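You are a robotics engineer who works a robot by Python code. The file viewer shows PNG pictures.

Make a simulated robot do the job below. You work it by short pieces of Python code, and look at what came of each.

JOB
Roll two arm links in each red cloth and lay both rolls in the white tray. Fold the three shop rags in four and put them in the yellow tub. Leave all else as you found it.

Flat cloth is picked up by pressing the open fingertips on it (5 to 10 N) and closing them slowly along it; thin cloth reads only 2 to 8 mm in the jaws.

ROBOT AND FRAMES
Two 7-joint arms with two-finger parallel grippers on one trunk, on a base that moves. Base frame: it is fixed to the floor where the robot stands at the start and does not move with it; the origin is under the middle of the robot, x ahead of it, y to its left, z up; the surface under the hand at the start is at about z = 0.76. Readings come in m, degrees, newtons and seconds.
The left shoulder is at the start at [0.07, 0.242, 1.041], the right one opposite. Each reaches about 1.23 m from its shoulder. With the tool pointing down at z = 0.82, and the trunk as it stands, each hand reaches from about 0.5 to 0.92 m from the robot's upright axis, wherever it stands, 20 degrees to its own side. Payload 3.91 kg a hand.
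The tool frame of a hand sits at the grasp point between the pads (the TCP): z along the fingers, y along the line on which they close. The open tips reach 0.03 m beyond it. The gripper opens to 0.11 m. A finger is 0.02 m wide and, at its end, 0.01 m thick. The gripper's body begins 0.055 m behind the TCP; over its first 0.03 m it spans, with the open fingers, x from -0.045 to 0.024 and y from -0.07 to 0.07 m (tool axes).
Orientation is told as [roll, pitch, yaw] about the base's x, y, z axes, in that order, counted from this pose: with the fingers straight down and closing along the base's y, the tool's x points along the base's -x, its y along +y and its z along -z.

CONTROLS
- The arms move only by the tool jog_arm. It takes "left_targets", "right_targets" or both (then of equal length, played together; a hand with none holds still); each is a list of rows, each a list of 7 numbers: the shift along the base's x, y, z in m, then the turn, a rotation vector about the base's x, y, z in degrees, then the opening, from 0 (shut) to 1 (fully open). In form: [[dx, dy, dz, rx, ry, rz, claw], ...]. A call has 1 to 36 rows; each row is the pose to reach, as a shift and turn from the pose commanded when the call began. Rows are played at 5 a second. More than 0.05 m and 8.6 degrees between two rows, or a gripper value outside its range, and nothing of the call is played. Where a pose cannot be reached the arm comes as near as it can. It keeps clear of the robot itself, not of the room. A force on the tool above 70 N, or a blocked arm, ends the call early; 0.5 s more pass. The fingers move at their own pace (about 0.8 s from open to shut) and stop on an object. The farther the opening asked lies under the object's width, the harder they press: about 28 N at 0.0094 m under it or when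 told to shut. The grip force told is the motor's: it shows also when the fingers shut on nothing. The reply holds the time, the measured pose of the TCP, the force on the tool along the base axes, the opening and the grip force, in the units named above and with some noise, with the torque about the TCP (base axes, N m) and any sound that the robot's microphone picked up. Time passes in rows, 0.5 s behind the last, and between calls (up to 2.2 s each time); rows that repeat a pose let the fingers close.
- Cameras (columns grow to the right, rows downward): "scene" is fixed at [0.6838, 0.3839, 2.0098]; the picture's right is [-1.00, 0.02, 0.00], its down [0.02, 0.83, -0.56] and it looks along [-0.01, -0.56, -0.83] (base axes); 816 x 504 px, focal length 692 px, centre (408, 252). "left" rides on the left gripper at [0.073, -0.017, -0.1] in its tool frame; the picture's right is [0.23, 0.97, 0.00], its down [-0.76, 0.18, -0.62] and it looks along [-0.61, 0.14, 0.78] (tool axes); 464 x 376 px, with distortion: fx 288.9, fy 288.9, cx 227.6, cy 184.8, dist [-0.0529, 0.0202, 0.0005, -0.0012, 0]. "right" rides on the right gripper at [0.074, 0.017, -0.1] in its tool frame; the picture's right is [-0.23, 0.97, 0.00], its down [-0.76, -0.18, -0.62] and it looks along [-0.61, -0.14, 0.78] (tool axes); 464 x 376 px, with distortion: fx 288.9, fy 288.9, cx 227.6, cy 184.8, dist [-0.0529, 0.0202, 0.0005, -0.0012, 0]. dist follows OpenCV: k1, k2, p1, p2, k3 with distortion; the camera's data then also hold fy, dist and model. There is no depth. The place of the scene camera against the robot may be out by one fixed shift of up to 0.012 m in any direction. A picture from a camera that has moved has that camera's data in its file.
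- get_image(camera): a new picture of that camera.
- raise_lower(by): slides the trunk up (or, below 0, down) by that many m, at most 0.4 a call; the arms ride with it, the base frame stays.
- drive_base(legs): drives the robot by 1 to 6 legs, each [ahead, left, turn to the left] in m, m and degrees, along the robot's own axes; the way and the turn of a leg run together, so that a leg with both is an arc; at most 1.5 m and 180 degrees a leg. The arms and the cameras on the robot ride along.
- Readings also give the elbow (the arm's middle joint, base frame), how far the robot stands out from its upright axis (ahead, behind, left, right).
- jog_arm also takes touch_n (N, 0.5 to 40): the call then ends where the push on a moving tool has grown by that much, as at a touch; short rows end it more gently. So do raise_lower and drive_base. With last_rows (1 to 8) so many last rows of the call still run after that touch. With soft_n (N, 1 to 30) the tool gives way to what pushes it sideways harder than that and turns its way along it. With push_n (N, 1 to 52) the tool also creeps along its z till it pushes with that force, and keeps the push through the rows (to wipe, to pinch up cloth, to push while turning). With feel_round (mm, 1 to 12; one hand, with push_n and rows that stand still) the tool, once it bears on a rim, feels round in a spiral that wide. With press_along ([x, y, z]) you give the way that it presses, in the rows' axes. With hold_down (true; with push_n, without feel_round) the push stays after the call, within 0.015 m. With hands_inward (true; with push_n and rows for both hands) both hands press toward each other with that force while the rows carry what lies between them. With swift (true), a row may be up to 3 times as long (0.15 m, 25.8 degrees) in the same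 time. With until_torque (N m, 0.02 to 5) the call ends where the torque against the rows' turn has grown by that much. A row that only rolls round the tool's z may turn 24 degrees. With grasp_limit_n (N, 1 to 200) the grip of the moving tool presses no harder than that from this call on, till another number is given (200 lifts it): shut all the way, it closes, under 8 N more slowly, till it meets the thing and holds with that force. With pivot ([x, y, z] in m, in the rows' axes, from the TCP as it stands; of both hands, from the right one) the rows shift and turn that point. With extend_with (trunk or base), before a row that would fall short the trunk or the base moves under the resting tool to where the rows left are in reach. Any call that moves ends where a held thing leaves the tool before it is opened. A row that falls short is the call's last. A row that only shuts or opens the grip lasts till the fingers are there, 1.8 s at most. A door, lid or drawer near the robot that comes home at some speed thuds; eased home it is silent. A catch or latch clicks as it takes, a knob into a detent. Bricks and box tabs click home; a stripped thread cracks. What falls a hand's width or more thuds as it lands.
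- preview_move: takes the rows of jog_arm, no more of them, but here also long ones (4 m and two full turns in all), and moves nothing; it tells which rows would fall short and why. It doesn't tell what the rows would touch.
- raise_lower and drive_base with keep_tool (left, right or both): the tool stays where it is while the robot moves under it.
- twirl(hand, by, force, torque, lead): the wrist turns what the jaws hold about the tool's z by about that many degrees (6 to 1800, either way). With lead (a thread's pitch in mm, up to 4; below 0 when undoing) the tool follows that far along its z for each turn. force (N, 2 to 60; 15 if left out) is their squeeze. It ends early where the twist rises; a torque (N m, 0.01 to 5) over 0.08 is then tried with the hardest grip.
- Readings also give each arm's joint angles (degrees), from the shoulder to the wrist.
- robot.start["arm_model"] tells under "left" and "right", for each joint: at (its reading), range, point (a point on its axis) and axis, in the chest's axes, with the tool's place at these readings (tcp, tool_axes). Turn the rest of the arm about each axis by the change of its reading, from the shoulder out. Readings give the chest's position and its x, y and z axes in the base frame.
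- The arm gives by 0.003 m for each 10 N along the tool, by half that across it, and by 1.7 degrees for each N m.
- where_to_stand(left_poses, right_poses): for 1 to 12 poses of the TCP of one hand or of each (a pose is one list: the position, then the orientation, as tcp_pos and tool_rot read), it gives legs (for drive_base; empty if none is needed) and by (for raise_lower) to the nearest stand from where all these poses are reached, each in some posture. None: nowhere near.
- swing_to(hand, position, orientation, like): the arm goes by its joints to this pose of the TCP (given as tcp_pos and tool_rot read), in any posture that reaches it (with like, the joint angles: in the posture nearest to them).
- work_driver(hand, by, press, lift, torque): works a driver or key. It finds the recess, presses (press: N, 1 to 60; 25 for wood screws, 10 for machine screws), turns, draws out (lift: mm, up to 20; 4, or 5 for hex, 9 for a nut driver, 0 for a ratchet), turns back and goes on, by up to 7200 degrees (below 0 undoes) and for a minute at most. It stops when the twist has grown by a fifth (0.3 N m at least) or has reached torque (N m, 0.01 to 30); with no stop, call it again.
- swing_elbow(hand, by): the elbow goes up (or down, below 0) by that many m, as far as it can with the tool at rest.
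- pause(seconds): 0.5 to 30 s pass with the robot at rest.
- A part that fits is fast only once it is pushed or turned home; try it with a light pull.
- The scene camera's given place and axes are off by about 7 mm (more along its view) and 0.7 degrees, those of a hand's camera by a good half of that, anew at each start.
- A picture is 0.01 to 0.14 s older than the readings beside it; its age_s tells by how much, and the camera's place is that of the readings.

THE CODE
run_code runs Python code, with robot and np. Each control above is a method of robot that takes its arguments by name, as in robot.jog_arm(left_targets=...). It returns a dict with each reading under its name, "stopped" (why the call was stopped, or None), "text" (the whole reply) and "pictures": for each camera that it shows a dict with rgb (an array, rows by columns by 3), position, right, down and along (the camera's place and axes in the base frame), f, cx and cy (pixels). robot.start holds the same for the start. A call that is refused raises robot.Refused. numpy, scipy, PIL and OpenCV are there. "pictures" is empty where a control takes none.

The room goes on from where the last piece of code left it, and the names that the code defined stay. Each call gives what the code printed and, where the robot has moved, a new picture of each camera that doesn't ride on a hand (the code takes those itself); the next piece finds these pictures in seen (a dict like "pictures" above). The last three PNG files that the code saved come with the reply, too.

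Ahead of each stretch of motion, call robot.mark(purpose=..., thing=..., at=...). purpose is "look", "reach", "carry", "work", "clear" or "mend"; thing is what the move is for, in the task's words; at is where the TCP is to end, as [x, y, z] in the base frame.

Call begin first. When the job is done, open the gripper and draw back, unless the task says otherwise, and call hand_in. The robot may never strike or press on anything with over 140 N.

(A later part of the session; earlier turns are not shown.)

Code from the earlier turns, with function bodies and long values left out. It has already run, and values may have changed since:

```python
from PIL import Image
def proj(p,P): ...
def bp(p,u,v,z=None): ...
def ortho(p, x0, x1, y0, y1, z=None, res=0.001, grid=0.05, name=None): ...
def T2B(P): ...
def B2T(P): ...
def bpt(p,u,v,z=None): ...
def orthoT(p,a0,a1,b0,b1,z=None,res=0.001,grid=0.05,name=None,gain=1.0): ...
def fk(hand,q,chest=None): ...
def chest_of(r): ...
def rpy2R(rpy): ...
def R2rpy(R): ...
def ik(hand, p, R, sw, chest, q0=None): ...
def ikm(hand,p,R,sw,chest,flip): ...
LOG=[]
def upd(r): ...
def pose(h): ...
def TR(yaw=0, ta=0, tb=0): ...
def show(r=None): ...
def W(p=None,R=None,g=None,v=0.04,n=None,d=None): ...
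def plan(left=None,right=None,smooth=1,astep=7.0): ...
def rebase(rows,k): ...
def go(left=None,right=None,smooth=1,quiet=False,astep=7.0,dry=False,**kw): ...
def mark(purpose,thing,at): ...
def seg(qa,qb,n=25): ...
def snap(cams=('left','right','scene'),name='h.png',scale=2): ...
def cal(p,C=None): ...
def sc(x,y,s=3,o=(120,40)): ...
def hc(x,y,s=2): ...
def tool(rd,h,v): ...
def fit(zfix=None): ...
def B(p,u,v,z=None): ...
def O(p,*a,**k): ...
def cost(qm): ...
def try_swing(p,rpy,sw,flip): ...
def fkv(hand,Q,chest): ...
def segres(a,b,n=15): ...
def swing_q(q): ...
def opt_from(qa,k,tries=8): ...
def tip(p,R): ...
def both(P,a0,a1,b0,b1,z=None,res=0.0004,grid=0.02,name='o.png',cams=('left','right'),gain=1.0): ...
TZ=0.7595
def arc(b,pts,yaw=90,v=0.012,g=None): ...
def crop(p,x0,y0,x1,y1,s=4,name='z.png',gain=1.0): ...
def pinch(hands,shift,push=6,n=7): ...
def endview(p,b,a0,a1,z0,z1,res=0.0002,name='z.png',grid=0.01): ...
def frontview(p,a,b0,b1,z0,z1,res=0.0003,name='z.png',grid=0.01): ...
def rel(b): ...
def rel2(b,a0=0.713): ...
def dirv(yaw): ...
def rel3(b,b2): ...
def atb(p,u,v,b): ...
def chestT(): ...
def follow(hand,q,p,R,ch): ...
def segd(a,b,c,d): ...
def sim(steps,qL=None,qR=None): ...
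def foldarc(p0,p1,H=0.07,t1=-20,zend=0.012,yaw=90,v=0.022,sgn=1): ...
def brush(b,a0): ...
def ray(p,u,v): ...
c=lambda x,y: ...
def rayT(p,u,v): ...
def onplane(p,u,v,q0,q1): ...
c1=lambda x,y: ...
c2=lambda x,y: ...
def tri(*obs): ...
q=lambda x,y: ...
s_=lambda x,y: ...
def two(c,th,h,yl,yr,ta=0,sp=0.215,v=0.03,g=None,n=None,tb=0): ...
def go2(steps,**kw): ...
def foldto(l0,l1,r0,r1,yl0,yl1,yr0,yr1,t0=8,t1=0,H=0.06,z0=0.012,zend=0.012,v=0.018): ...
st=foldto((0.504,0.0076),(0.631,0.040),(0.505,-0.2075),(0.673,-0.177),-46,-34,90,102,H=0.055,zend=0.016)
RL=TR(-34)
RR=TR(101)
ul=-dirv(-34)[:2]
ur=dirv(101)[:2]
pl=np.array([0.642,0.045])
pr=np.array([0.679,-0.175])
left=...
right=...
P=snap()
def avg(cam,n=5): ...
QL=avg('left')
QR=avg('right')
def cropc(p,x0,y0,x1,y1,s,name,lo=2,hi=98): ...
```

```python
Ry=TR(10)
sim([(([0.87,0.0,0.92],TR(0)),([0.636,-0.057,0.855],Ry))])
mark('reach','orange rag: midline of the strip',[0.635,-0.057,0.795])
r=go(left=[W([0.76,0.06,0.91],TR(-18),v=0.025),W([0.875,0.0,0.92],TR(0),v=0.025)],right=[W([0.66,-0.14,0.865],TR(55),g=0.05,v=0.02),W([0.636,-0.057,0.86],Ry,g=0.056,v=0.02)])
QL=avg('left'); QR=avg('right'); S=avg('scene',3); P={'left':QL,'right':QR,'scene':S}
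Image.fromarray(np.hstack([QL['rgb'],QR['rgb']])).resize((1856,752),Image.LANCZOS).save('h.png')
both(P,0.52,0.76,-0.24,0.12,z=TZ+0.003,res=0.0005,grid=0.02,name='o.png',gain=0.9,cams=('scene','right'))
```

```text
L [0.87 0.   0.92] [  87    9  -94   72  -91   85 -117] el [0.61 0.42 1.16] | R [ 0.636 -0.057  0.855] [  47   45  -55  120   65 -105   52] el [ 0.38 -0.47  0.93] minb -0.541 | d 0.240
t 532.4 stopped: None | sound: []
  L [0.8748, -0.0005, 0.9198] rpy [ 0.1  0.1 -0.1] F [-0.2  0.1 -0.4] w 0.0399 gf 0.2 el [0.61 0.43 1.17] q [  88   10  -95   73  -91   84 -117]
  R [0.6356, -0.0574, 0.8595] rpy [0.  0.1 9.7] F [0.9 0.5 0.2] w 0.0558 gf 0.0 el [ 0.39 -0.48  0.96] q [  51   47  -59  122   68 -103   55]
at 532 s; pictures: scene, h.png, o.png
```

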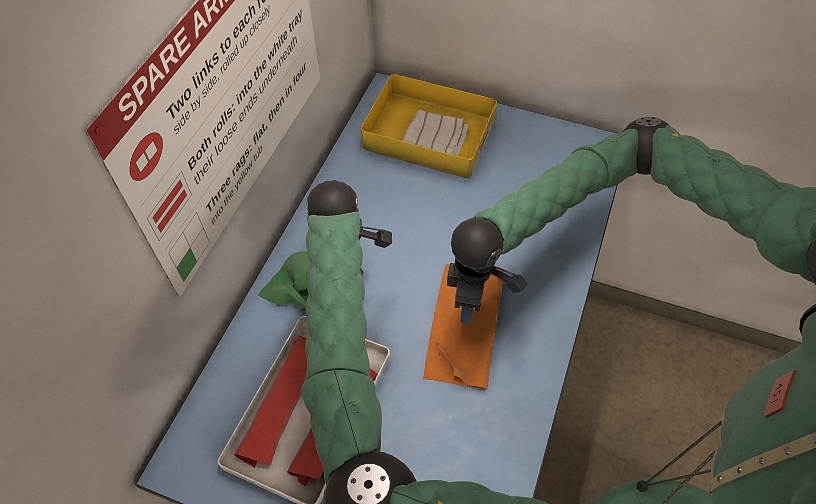

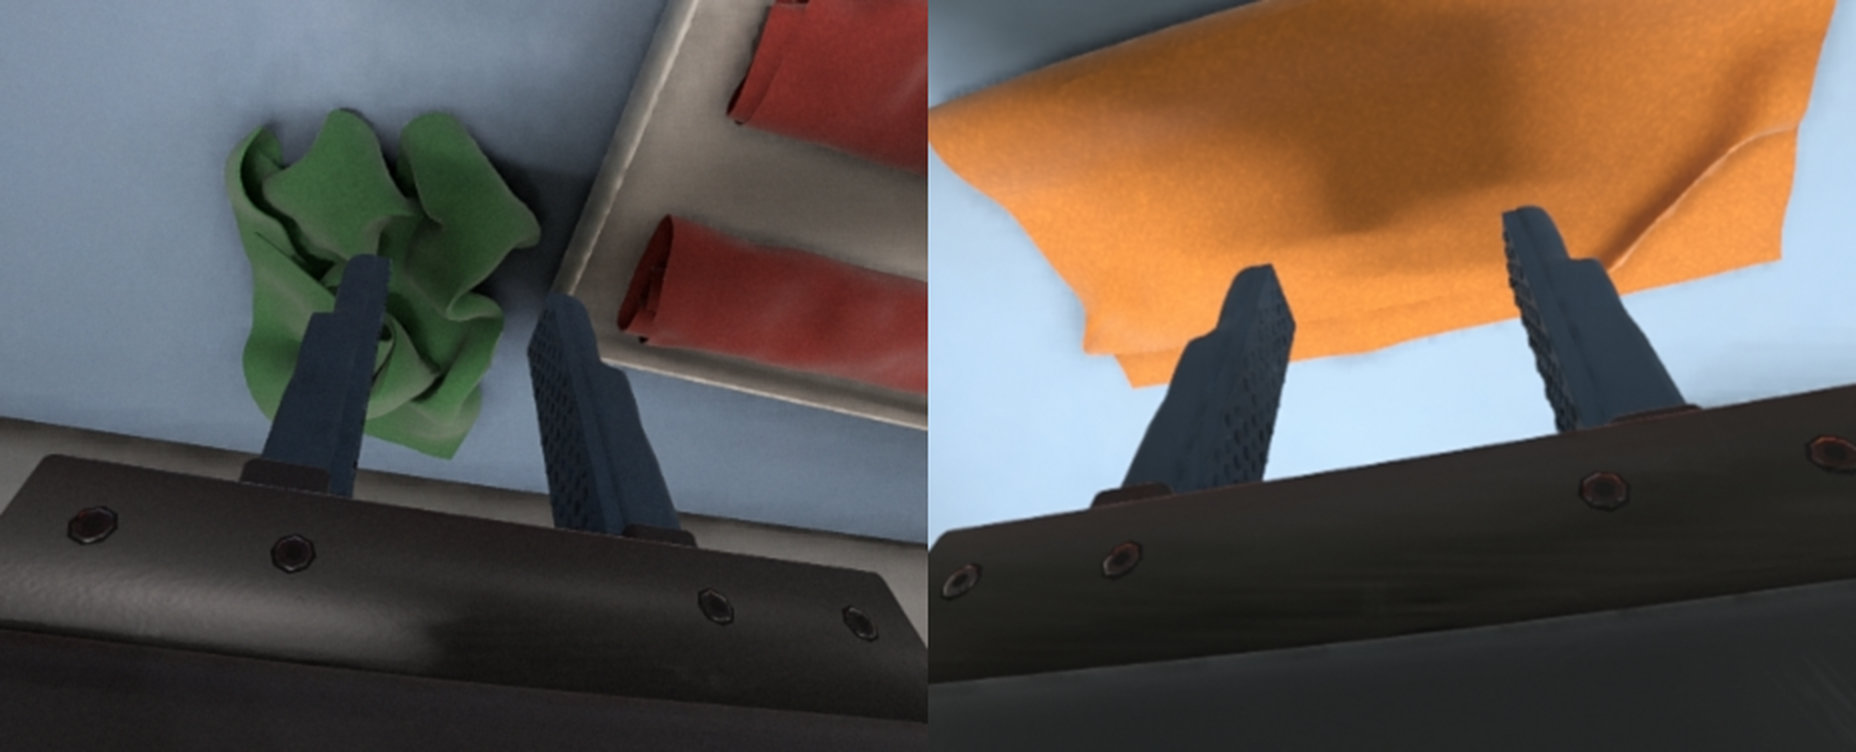

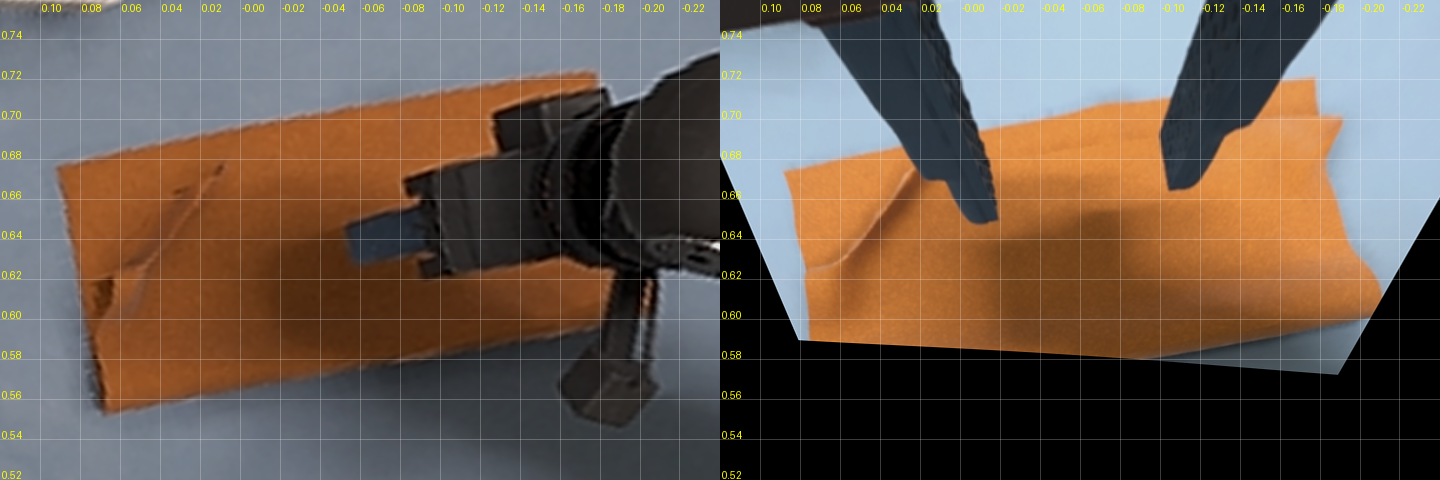

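```python
r=go(right=[W([0.634,-0.057,0.81],Ry,v=0.02),W([0.634,-0.057,0.7945],v=0.008)],quiet=True)
mark('work','orange rag: pinch up the midline',[0.634,-0.057,0.792])
r=pinch(['right'],[0,0,0],push=7,n=10)
P=snap(('right','scene'))
crop(P['scene'],400,245,550,400,s=7,name='z.png')
```

```text
t 539.3 stopped: None | sound: []
  L [0.8749, -0.0007, 0.9194] rpy [ 0.1  0.1 -0.1] F [-0.2  0.  -0.3] w 0.0399 gf 0.0 el [0.61 0.43 1.17] q [  88   10  -95   73  -91   84 -117]
  R [0.6343, -0.0569, 0.7925] rpy [-0.1 -0.2  9.9] F [ 1.7 -1.   6.6] w 0.0109 gf 17.2 el [ 0.37 -0.48  0.93] q [ 47  47 -62 119  62 -98  53]
at 539 s; pictures: scene, h.png, z.png
```

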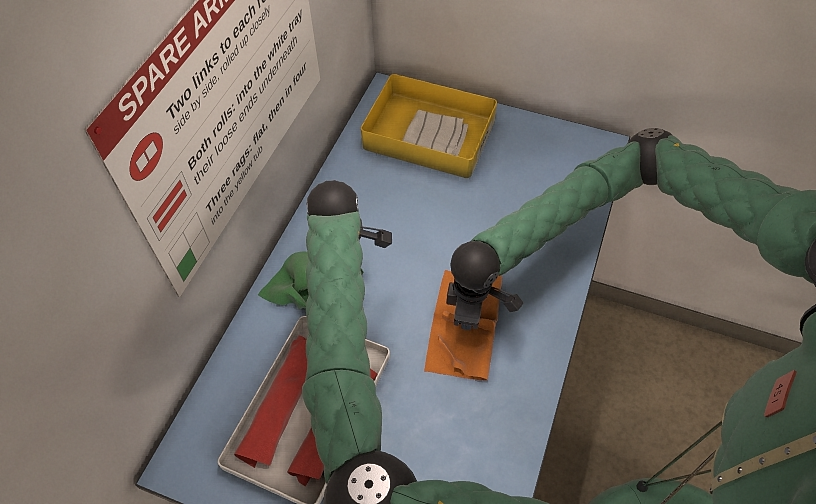

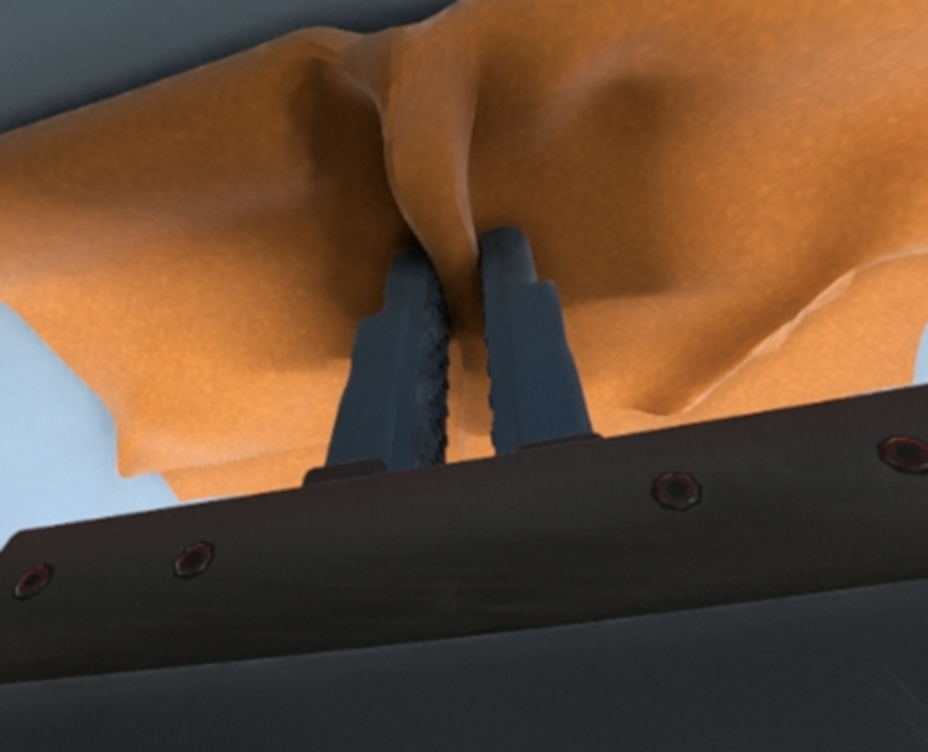

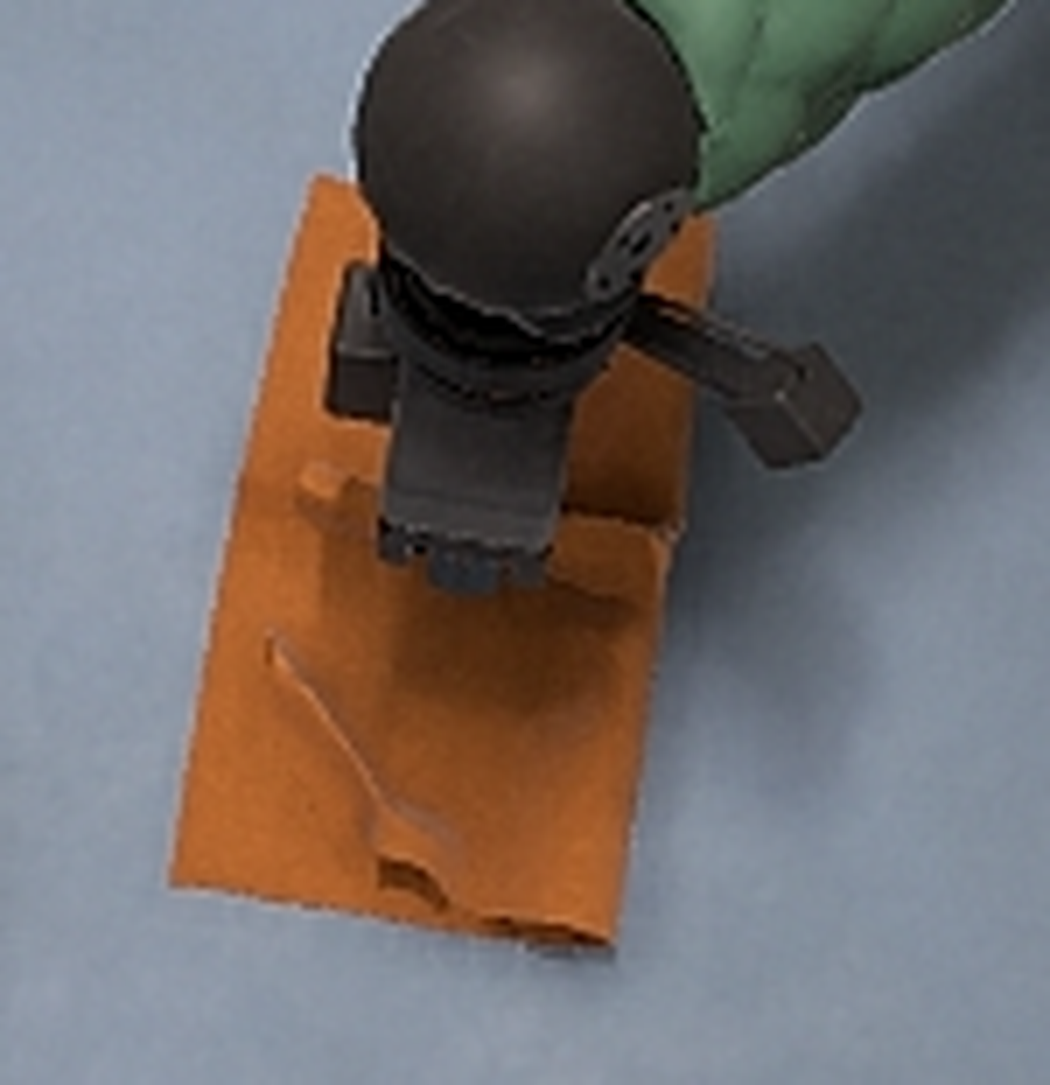

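```python
mark('carry','orange rag to the yellow tub',[0.91,-0.525,0.815])
r=go(right=[W([0.634,-0.057,0.84],v=0.012),W([0.635,-0.075,0.93],TR(14),v=0.022),W([0.65,-0.29,0.95],TR(52),v=0.03),W([0.685,-0.52,0.945],TR(90),v=0.03)])
P=snap(('right','scene'))
crop(P['scene'],400,40,620,220,s=5,name='z.png')
```

```text
t 545.0 stopped: None | sound: []
  L [0.8753, 0.0002, 0.9196] rpy [ 0.1  0.1 -0.1] F [-0.2  0.1 -0.3] w 0.0399 gf 0.1 el [0.61 0.43 1.17] q [  88   10  -95   73  -91   84 -117]
  R [0.6853, -0.5195, 0.9412] rpy [-0.2  0.4 90.3] F [0.8 0.7 0.1] w 0.0099 gf 17.5 el [ 0.19 -0.64  1.14] q [ 58  80 -59 100  84 -90 -72]
at 545 s; pictures: scene, h.png, z.png
```

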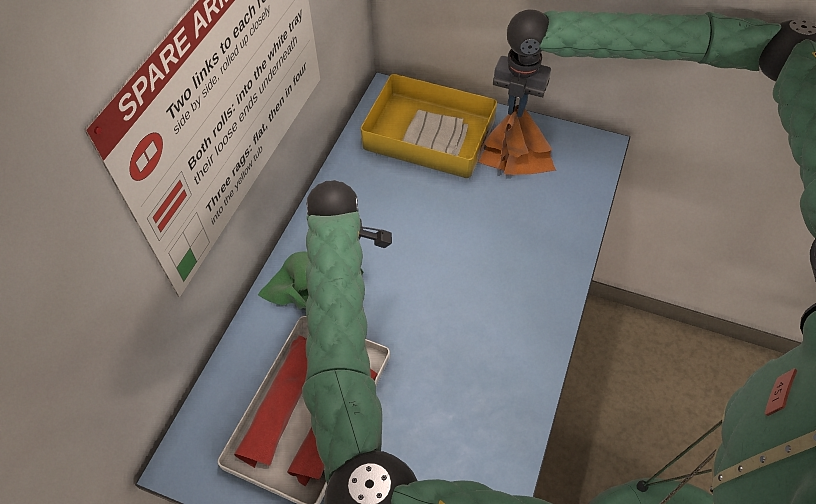

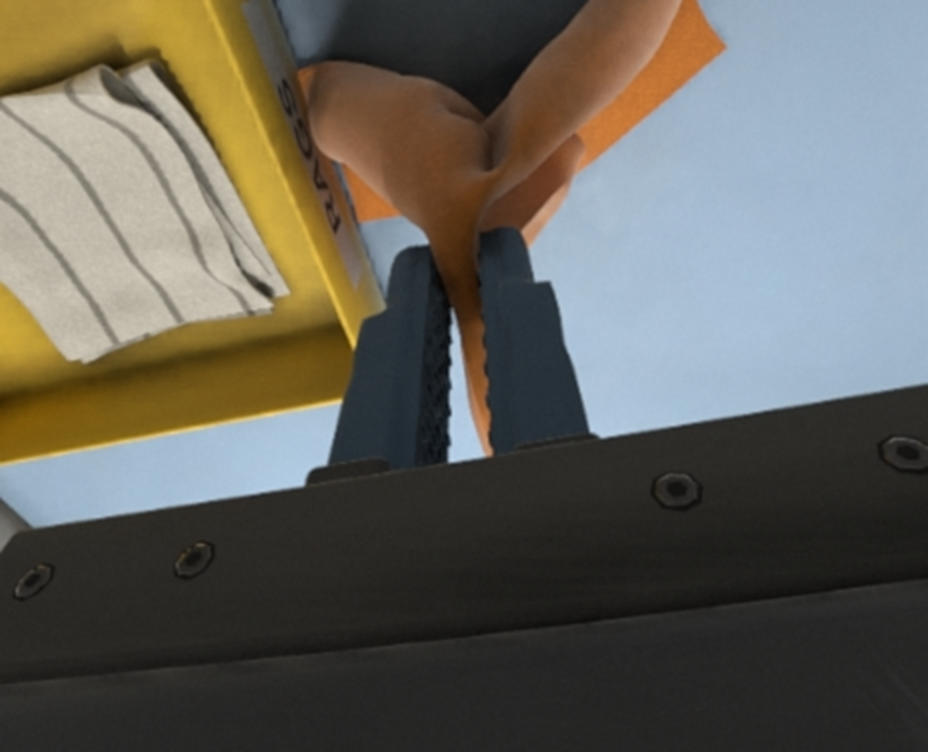

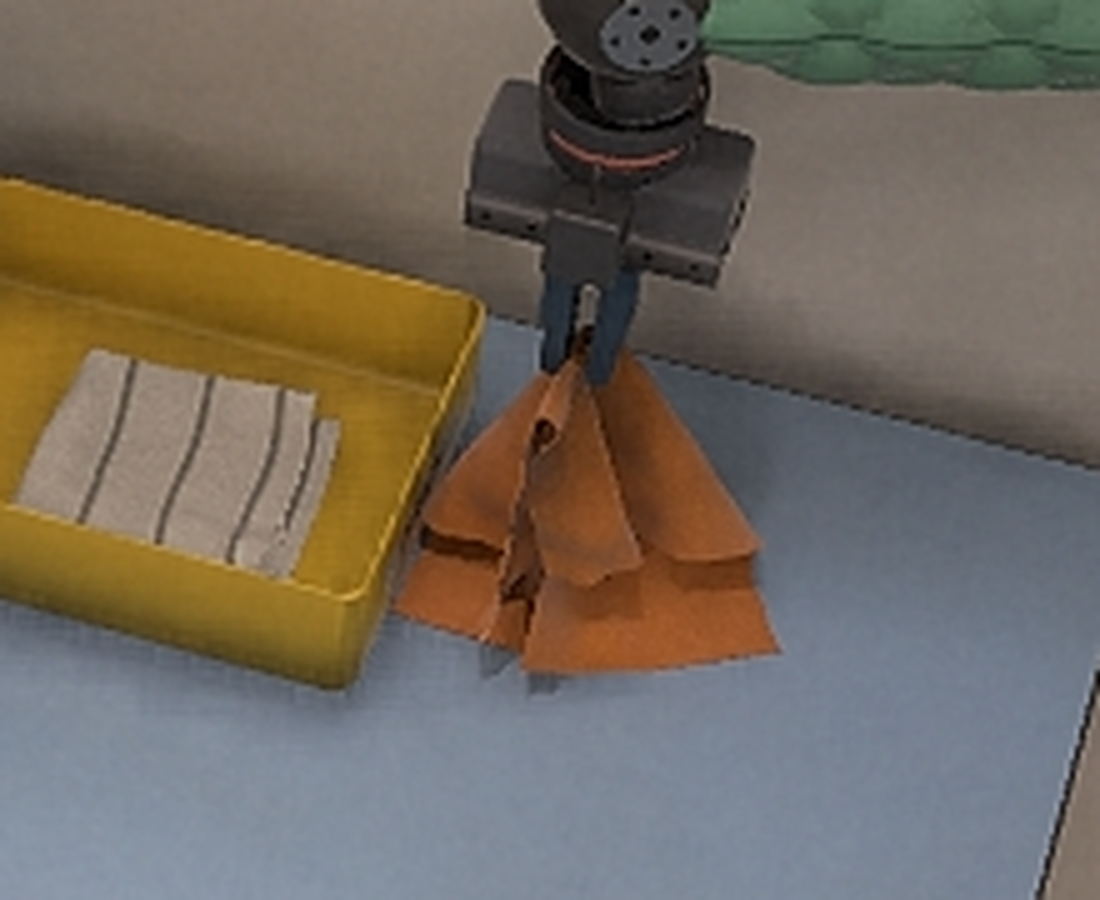

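```python
R1=TR(0,15)
right=[W([0.69,-0.47,1.0],TR(75,6),v=0.022),W([0.72,-0.30,1.025],TR(35,12),v=0.03),W(tip([0.765,-0.12,TZ+0.235],R1),R1,v=0.03)]
left=[W([0.86,0.03,0.92],TR(10)),W([0.82,0.11,0.91],TR(50)),W([0.76,0.15,0.90],TR(90))]
sim([((l['p'],l['R']),(x['p'],x['R'])) for l,x in zip(left,right)])
mark('mend','orange rag: lay it out again',[0.56,-0.10,0.81])
r=go(left=left,right=right)
P=snap()
crop(P['scene'],330,130,560,380,s=4,name='z.png')
```

```text
L [0.86 0.03 0.92] [  87   13  -95   76  -91   84 -107] el [0.6  0.46 1.16] | R [ 0.69 -0.47  1.  ] [ 61  78 -56 104  83 -91 -51] el [ 0.2  -0.64  1.14] minb -0.639 | d 0.528
L [0.82 0.11 0.91] [ 87  23 -95  88 -93  83 -64] el [0.58 0.55 1.16] | R [ 0.72  -0.3    1.025] [ 64  67 -55 113  76 -94   6] el [ 0.29 -0.6   1.1 ] minb -0.634 | d 0.422
L [0.76 0.15 0.9 ] [ 86  29 -96  99 -95  83 -20] el [0.56 0.6  1.15] | R [ 0.757 -0.12   1.023] [  66   49  -57  113   68 -101   54] el [ 0.42 -0.5   1.05] minb -0.592 | d 0.270
t 550.1 stopped: None | sound: []
  L [0.7597, 0.1494, 0.8999] rpy [ 0.1 -0.5 90.3] F [ 0.2 -0.  -0.4] w 0.0399 gf 0.1 el [0.56 0.61 1.16] q [ 87  29 -95 101 -95  84 -18]
  R [0.7573, -0.1207, 1.024] rpy [  0.1 -15.3  -0. ] F [ 0.6  0.8 -0.2] w 0.0099 gf 17.6 el [ 0.42 -0.5   1.06] q [  66   50  -57  114   68 -100   55]
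at 550 s; pictures: scene, h.png, z.png
```

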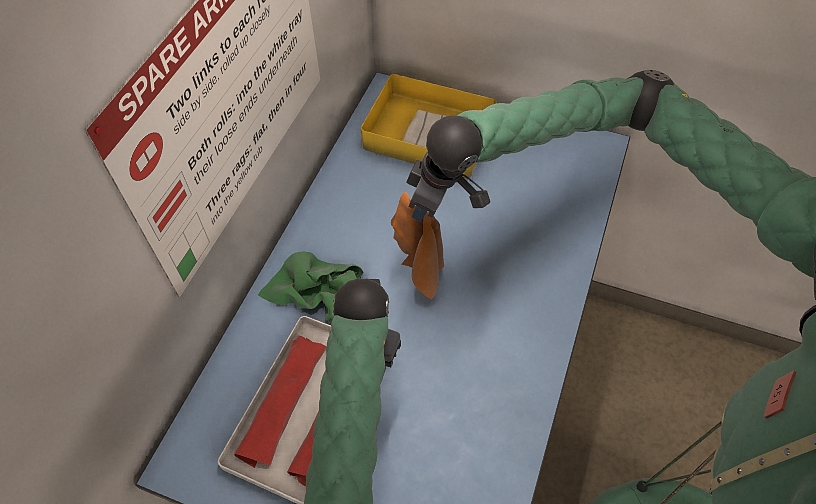

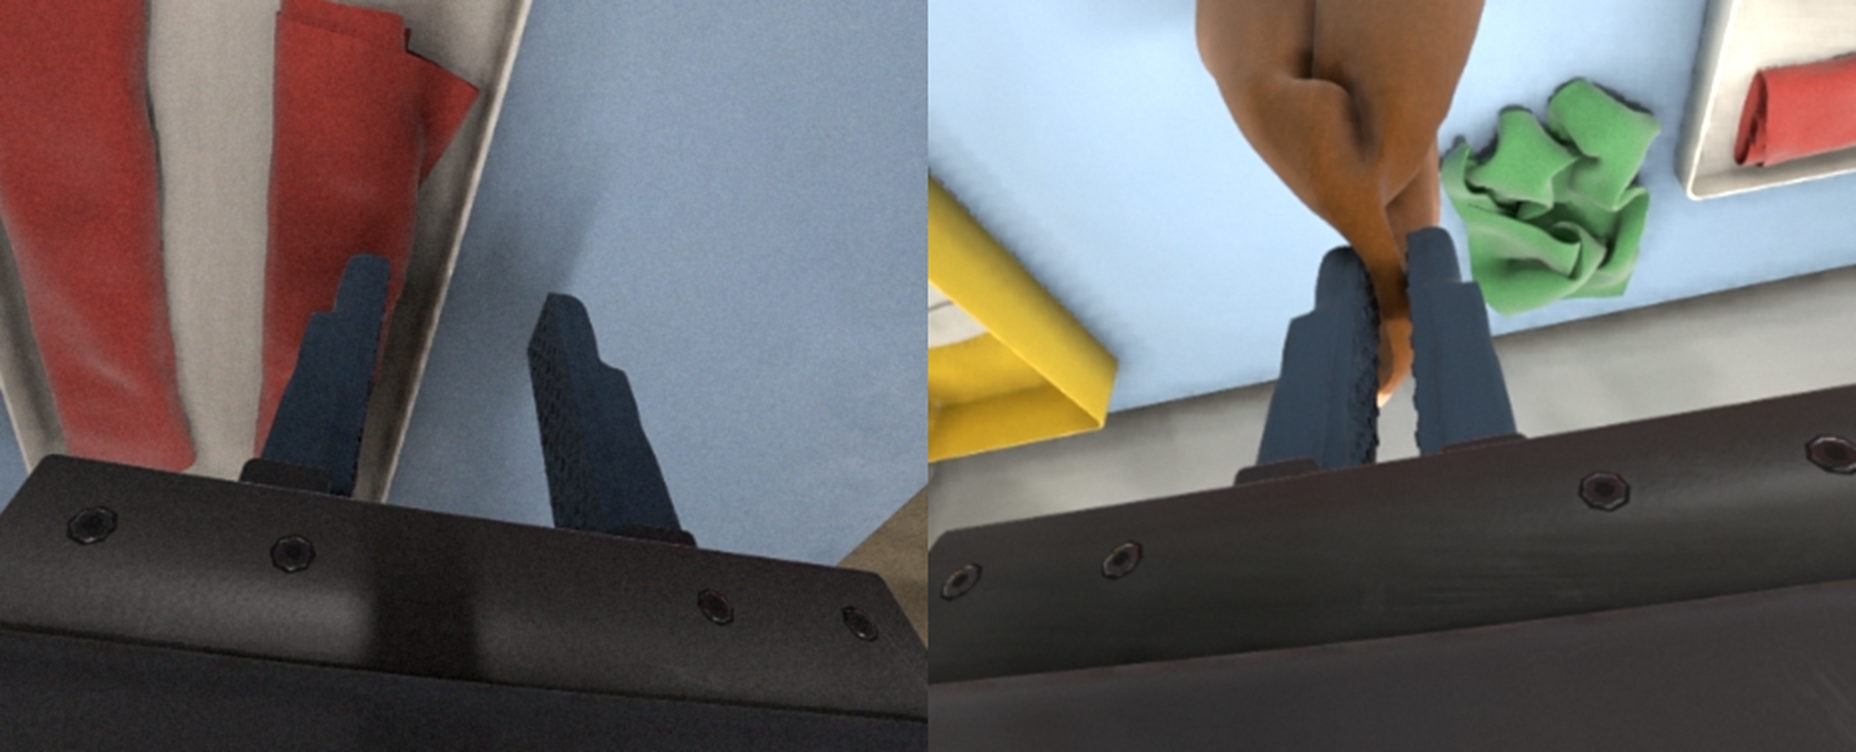

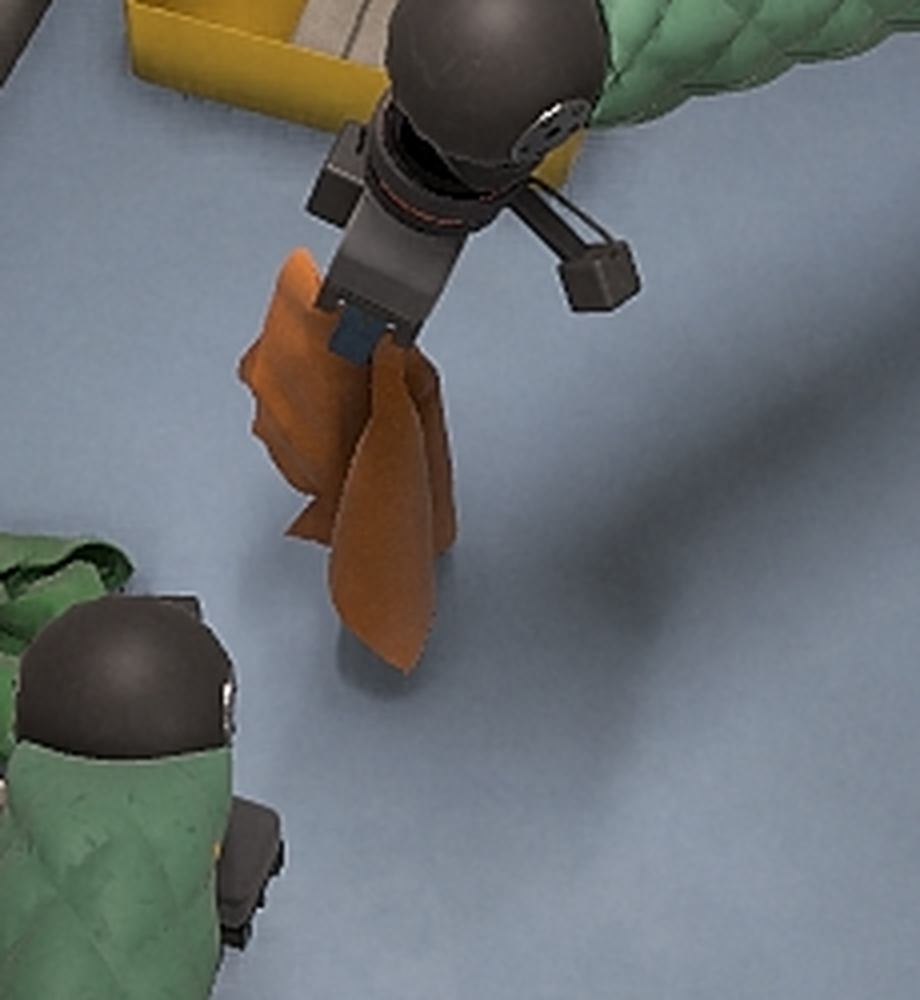

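```python
pts=[(0.745,0.205,15),(0.70,0.16,14),(0.64,0.11,12),(0.585,0.06,8),(0.55,0.03,4)]
ws=[W(tip([a,-0.11,TZ+z],TR(0,t)),TR(0,t),v=0.018) for a,z,t in pts]
r=go(right=ws)
P=snap(('right','scene'))
O(P['scene'],0.44,0.86,-0.32,0.12,z=TZ+0.003,res=0.0005,grid=0.02,name='o.png')
```

```text
t 557.3 stopped: None | sound: []
  L [0.7597, 0.1494, 0.9] rpy [ 0.1 -0.5 90.3] F [ 0.  -0.1 -0.3] w 0.0399 gf 0.1 el [0.56 0.61 1.16] q [ 86  29 -95 100 -95  84 -18]
  R [0.5474, -0.109, 0.8194] rpy [ 0.2 -4.   0.2] F [1.  0.3 0.3] w 0.0099 gf 17.7 el [ 0.3  -0.56  0.99] q [ 47  59 -64 132  62 -93  67]
at 557 s; pictures: scene, h.png, o.png
```

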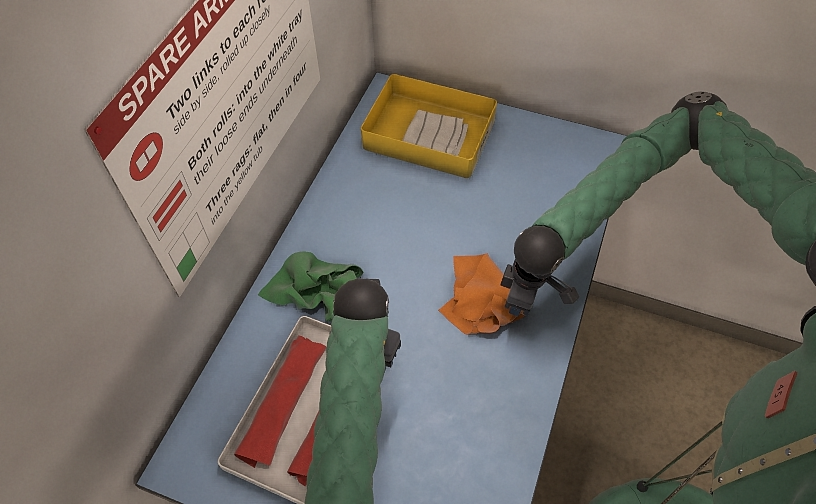

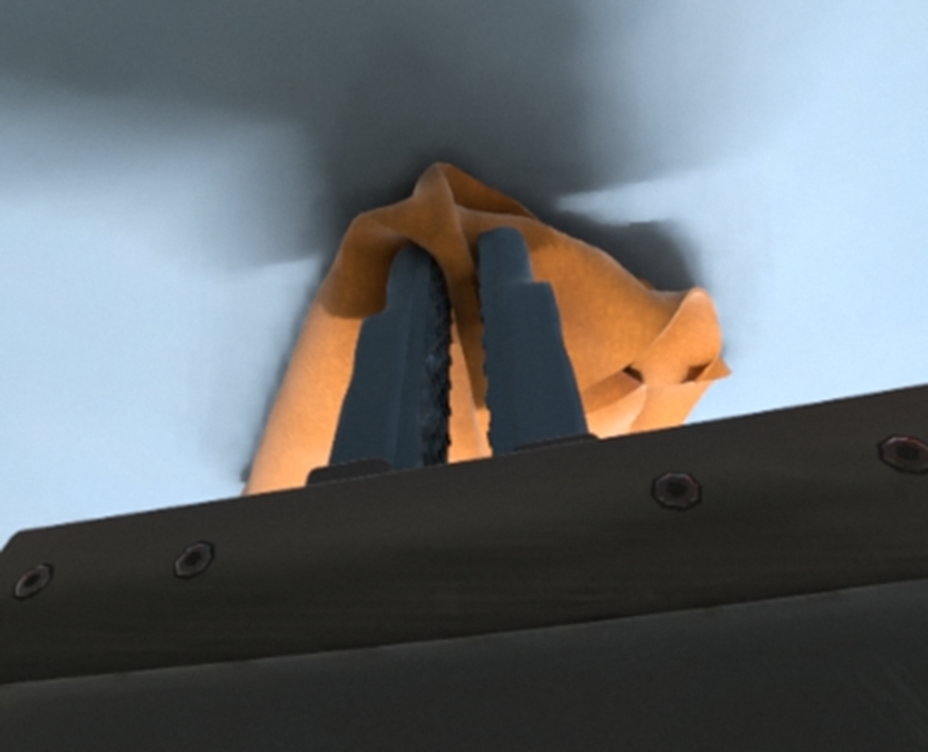

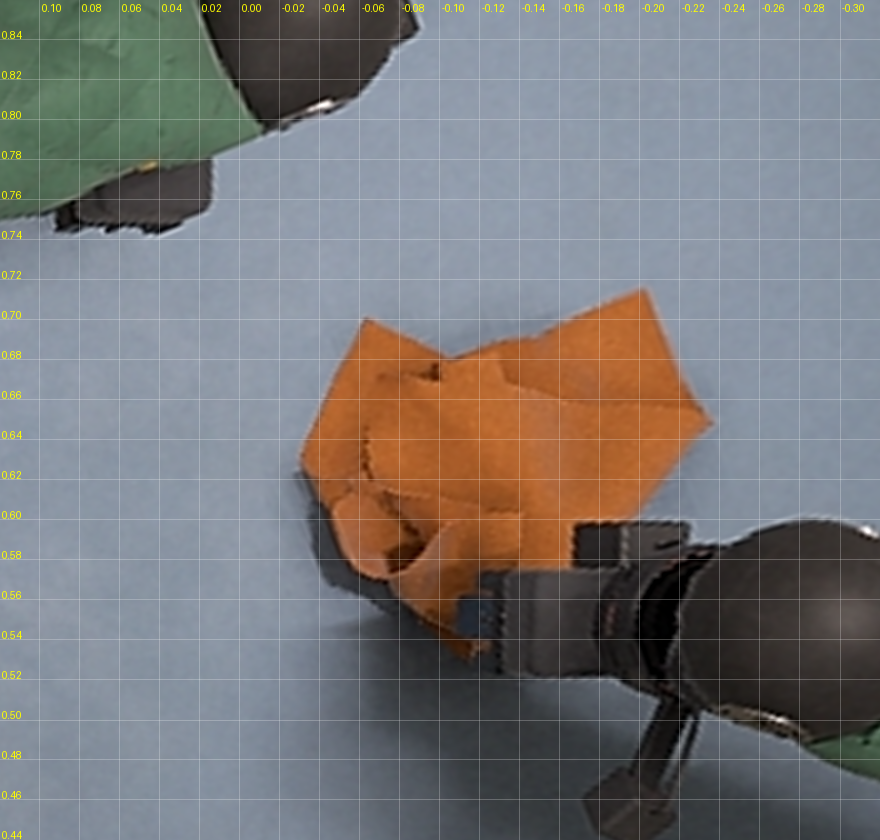

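```python
right=[W([0.547,-0.109,0.815],g=0.04,n=3),W([0.555,-0.12,0.865],TR(10),v=0.02),W([0.64,-0.22,0.885],TR(65),v=0.03),W([0.69,-0.25,0.88],TR(112),g=0.036,v=0.03)]
left=[W(),W([0.745,0.11,0.895],TR(85)),W([0.71,0.0,0.875],TR(72),g=0.036),W([0.682,-0.06,0.85],TR(63))]
r=go(left=left,right=right)
QL=avg('left'); QR=avg('right'); P={'left':QL,'right':QR}
Image.fromarray(np.hstack([QL['rgb'],QR['rgb']])).resize((1856,752),Image.LANCZOS).save('h.png')
both(P,0.50,0.76,-0.28,0.02,z=TZ+0.002,res=0.0004,grid=0.02,name='o.png',gain=0.9)
```

```text
t 562.1 stopped: None | sound: []
  L [0.6814, -0.0598, 0.8499] rpy [ 0.   0.  63.1] F [ 0.3  0.1 -0.3] w 0.037 gf 0.0 el [0.6  0.43 1.12] q [ 83  10 -98  96 -98  82 -30]
  R [0.6904, -0.2507, 0.8797] rpy [  0.1   0.2 112. ] F [0.9 0.8 0.1] w 0.037 gf 0.1 el [ 0.31 -0.58  1.07] q [ 59  64 -65 113  76 -92 -66]
at 562 s; pictures: scene, h.png, o.png
```

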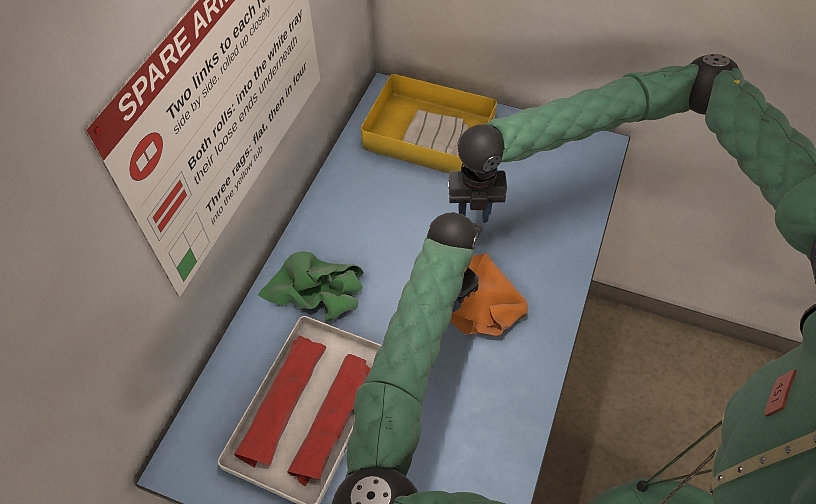

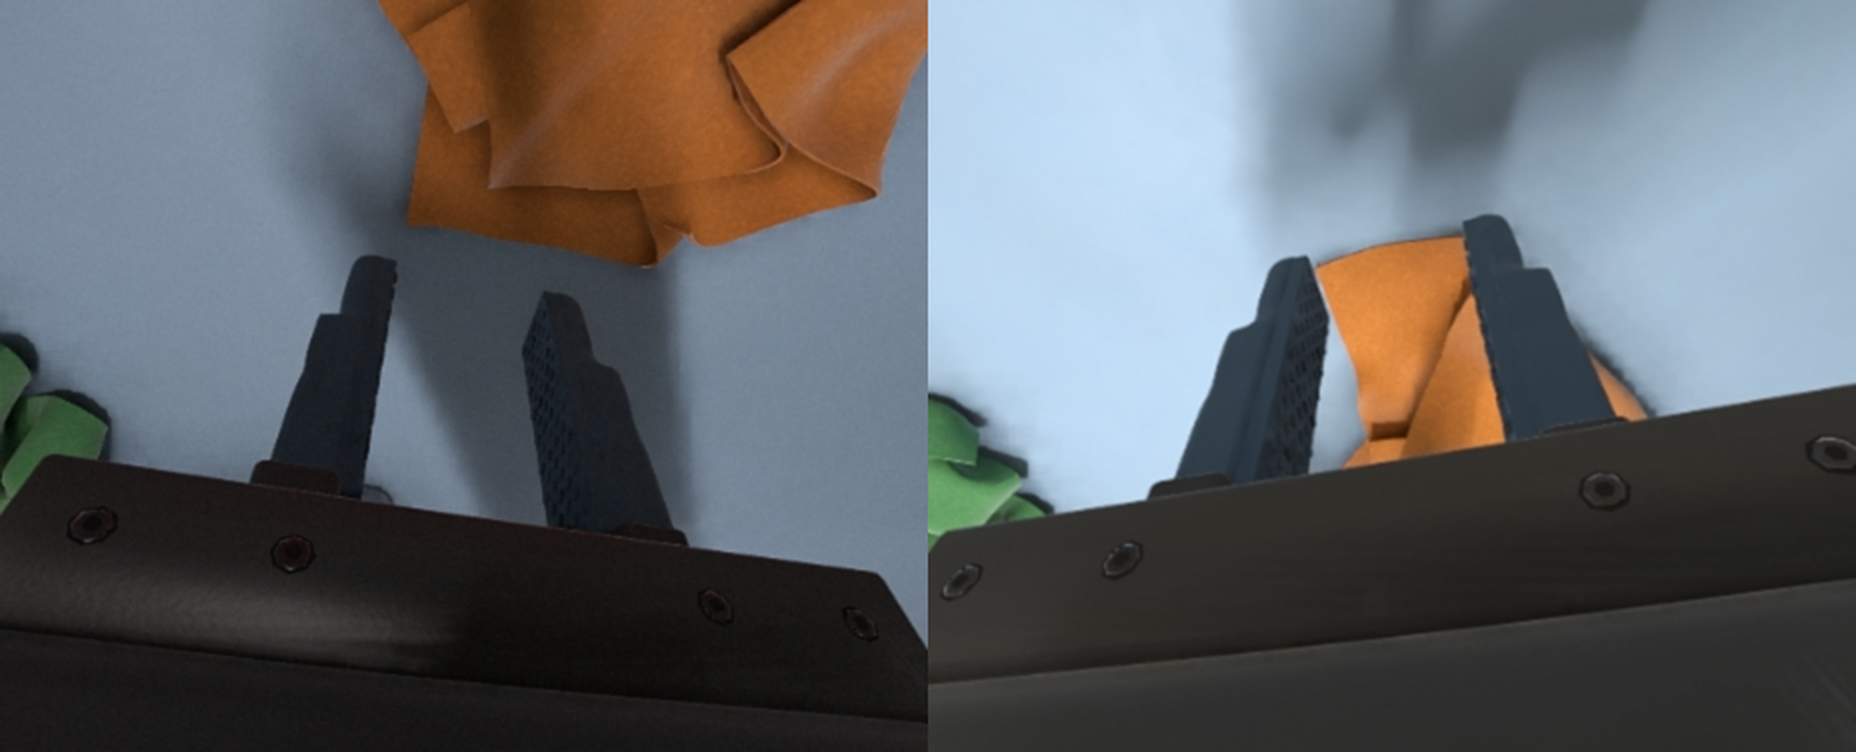

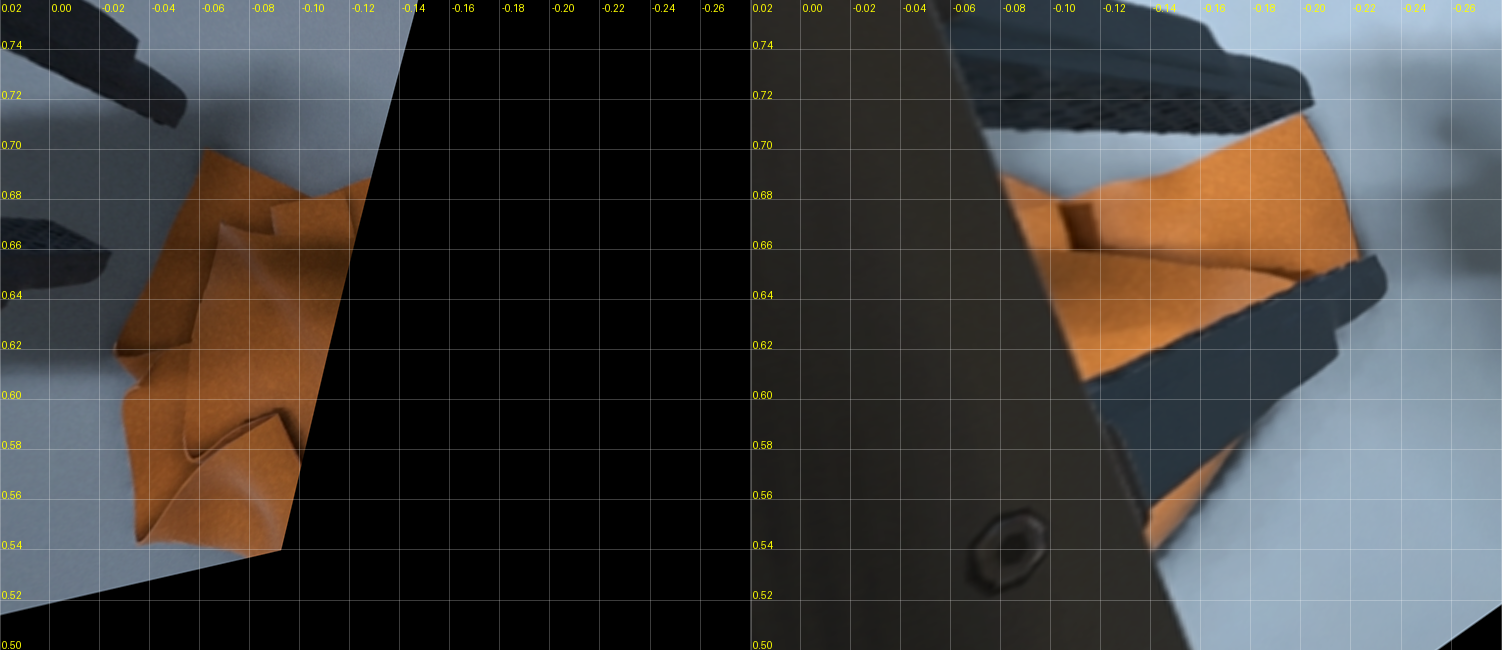

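```python
pc=np.array([0.6855,-0.198]); Rp=TR(113)
mark('reach','orange rag: right corner',[*pc,0.793])
r=go(right=[W([0.687,-0.205,0.83],Rp,v=0.02),W([*pc,0.80],v=0.012),W([*pc,0.7932],v=0.005)],left=[W([0.683,-0.02,0.855],TR(66)),W(),W()],quiet=True)
mark('work','orange rag: pinch and pull the corner',[0.70,-0.29,0.798])
r=pinch(['right'],-0.010*dirv(113),push=7,n=8)
if r['right_grip_width']>0.0012:
    r=go(right=[W([0.680,-0.207,0.799],v=0.005),W([0.695,-0.29,0.798],TR(100),v=0.012)],left=[W(),W([0.683,-0.06,0.85],TR(70))])
QL=avg('left'); QR=avg('right'); P={'left':QL,'right':QR}
Image.fromarray(np.hstack([QL['rgb'],QR['rgb']])).resize((1856,752),Image.LANCZOS).save('h.png')
both(P,0.50,0.76,-0.32,0.0,z=TZ+0.002,res=0.0004,grid=0.02,name='o.png',gain=0.9)
```

```text
t 567.8 stopped: None | sound: []
  L [0.683, -0.02, 0.8552] rpy [ 0.1  0.  65.6] F [ 0.  -0.1 -0.3] w 0.037 gf 0.1 el [0.6  0.47 1.13] q [ 84  14 -98  99 -98  82 -29]
  R [0.6765, -0.2014, 0.7921] rpy [ -0.4  -0.3 113. ] F [1.7 1.2 7.8] w 0.0026 gf 17.1 el [ 0.32 -0.56  1.03] q [ 54  60 -69 113  70 -87 -63]
t 570.4 stopped: None | sound: []
  L [0.6834, -0.0601, 0.8502] rpy [-0.1  0.2 70.2] F [ 0.   0.2 -0.4] w 0.037 gf 0.2 el [0.6  0.44 1.12] q [ 83  10 -97  96 -98  82 -24]
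  R [0.6948, -0.2906, 0.7948] rpy [ 0.1  0.  99.8] F [0.6 0.7 0.3] w 0.0026 gf 16.9 el [ 0.29 -0.59  1.05] q [ 53  65 -66 108  72 -85 -59]
at 570 s; pictures: scene, h.png, o.png
```

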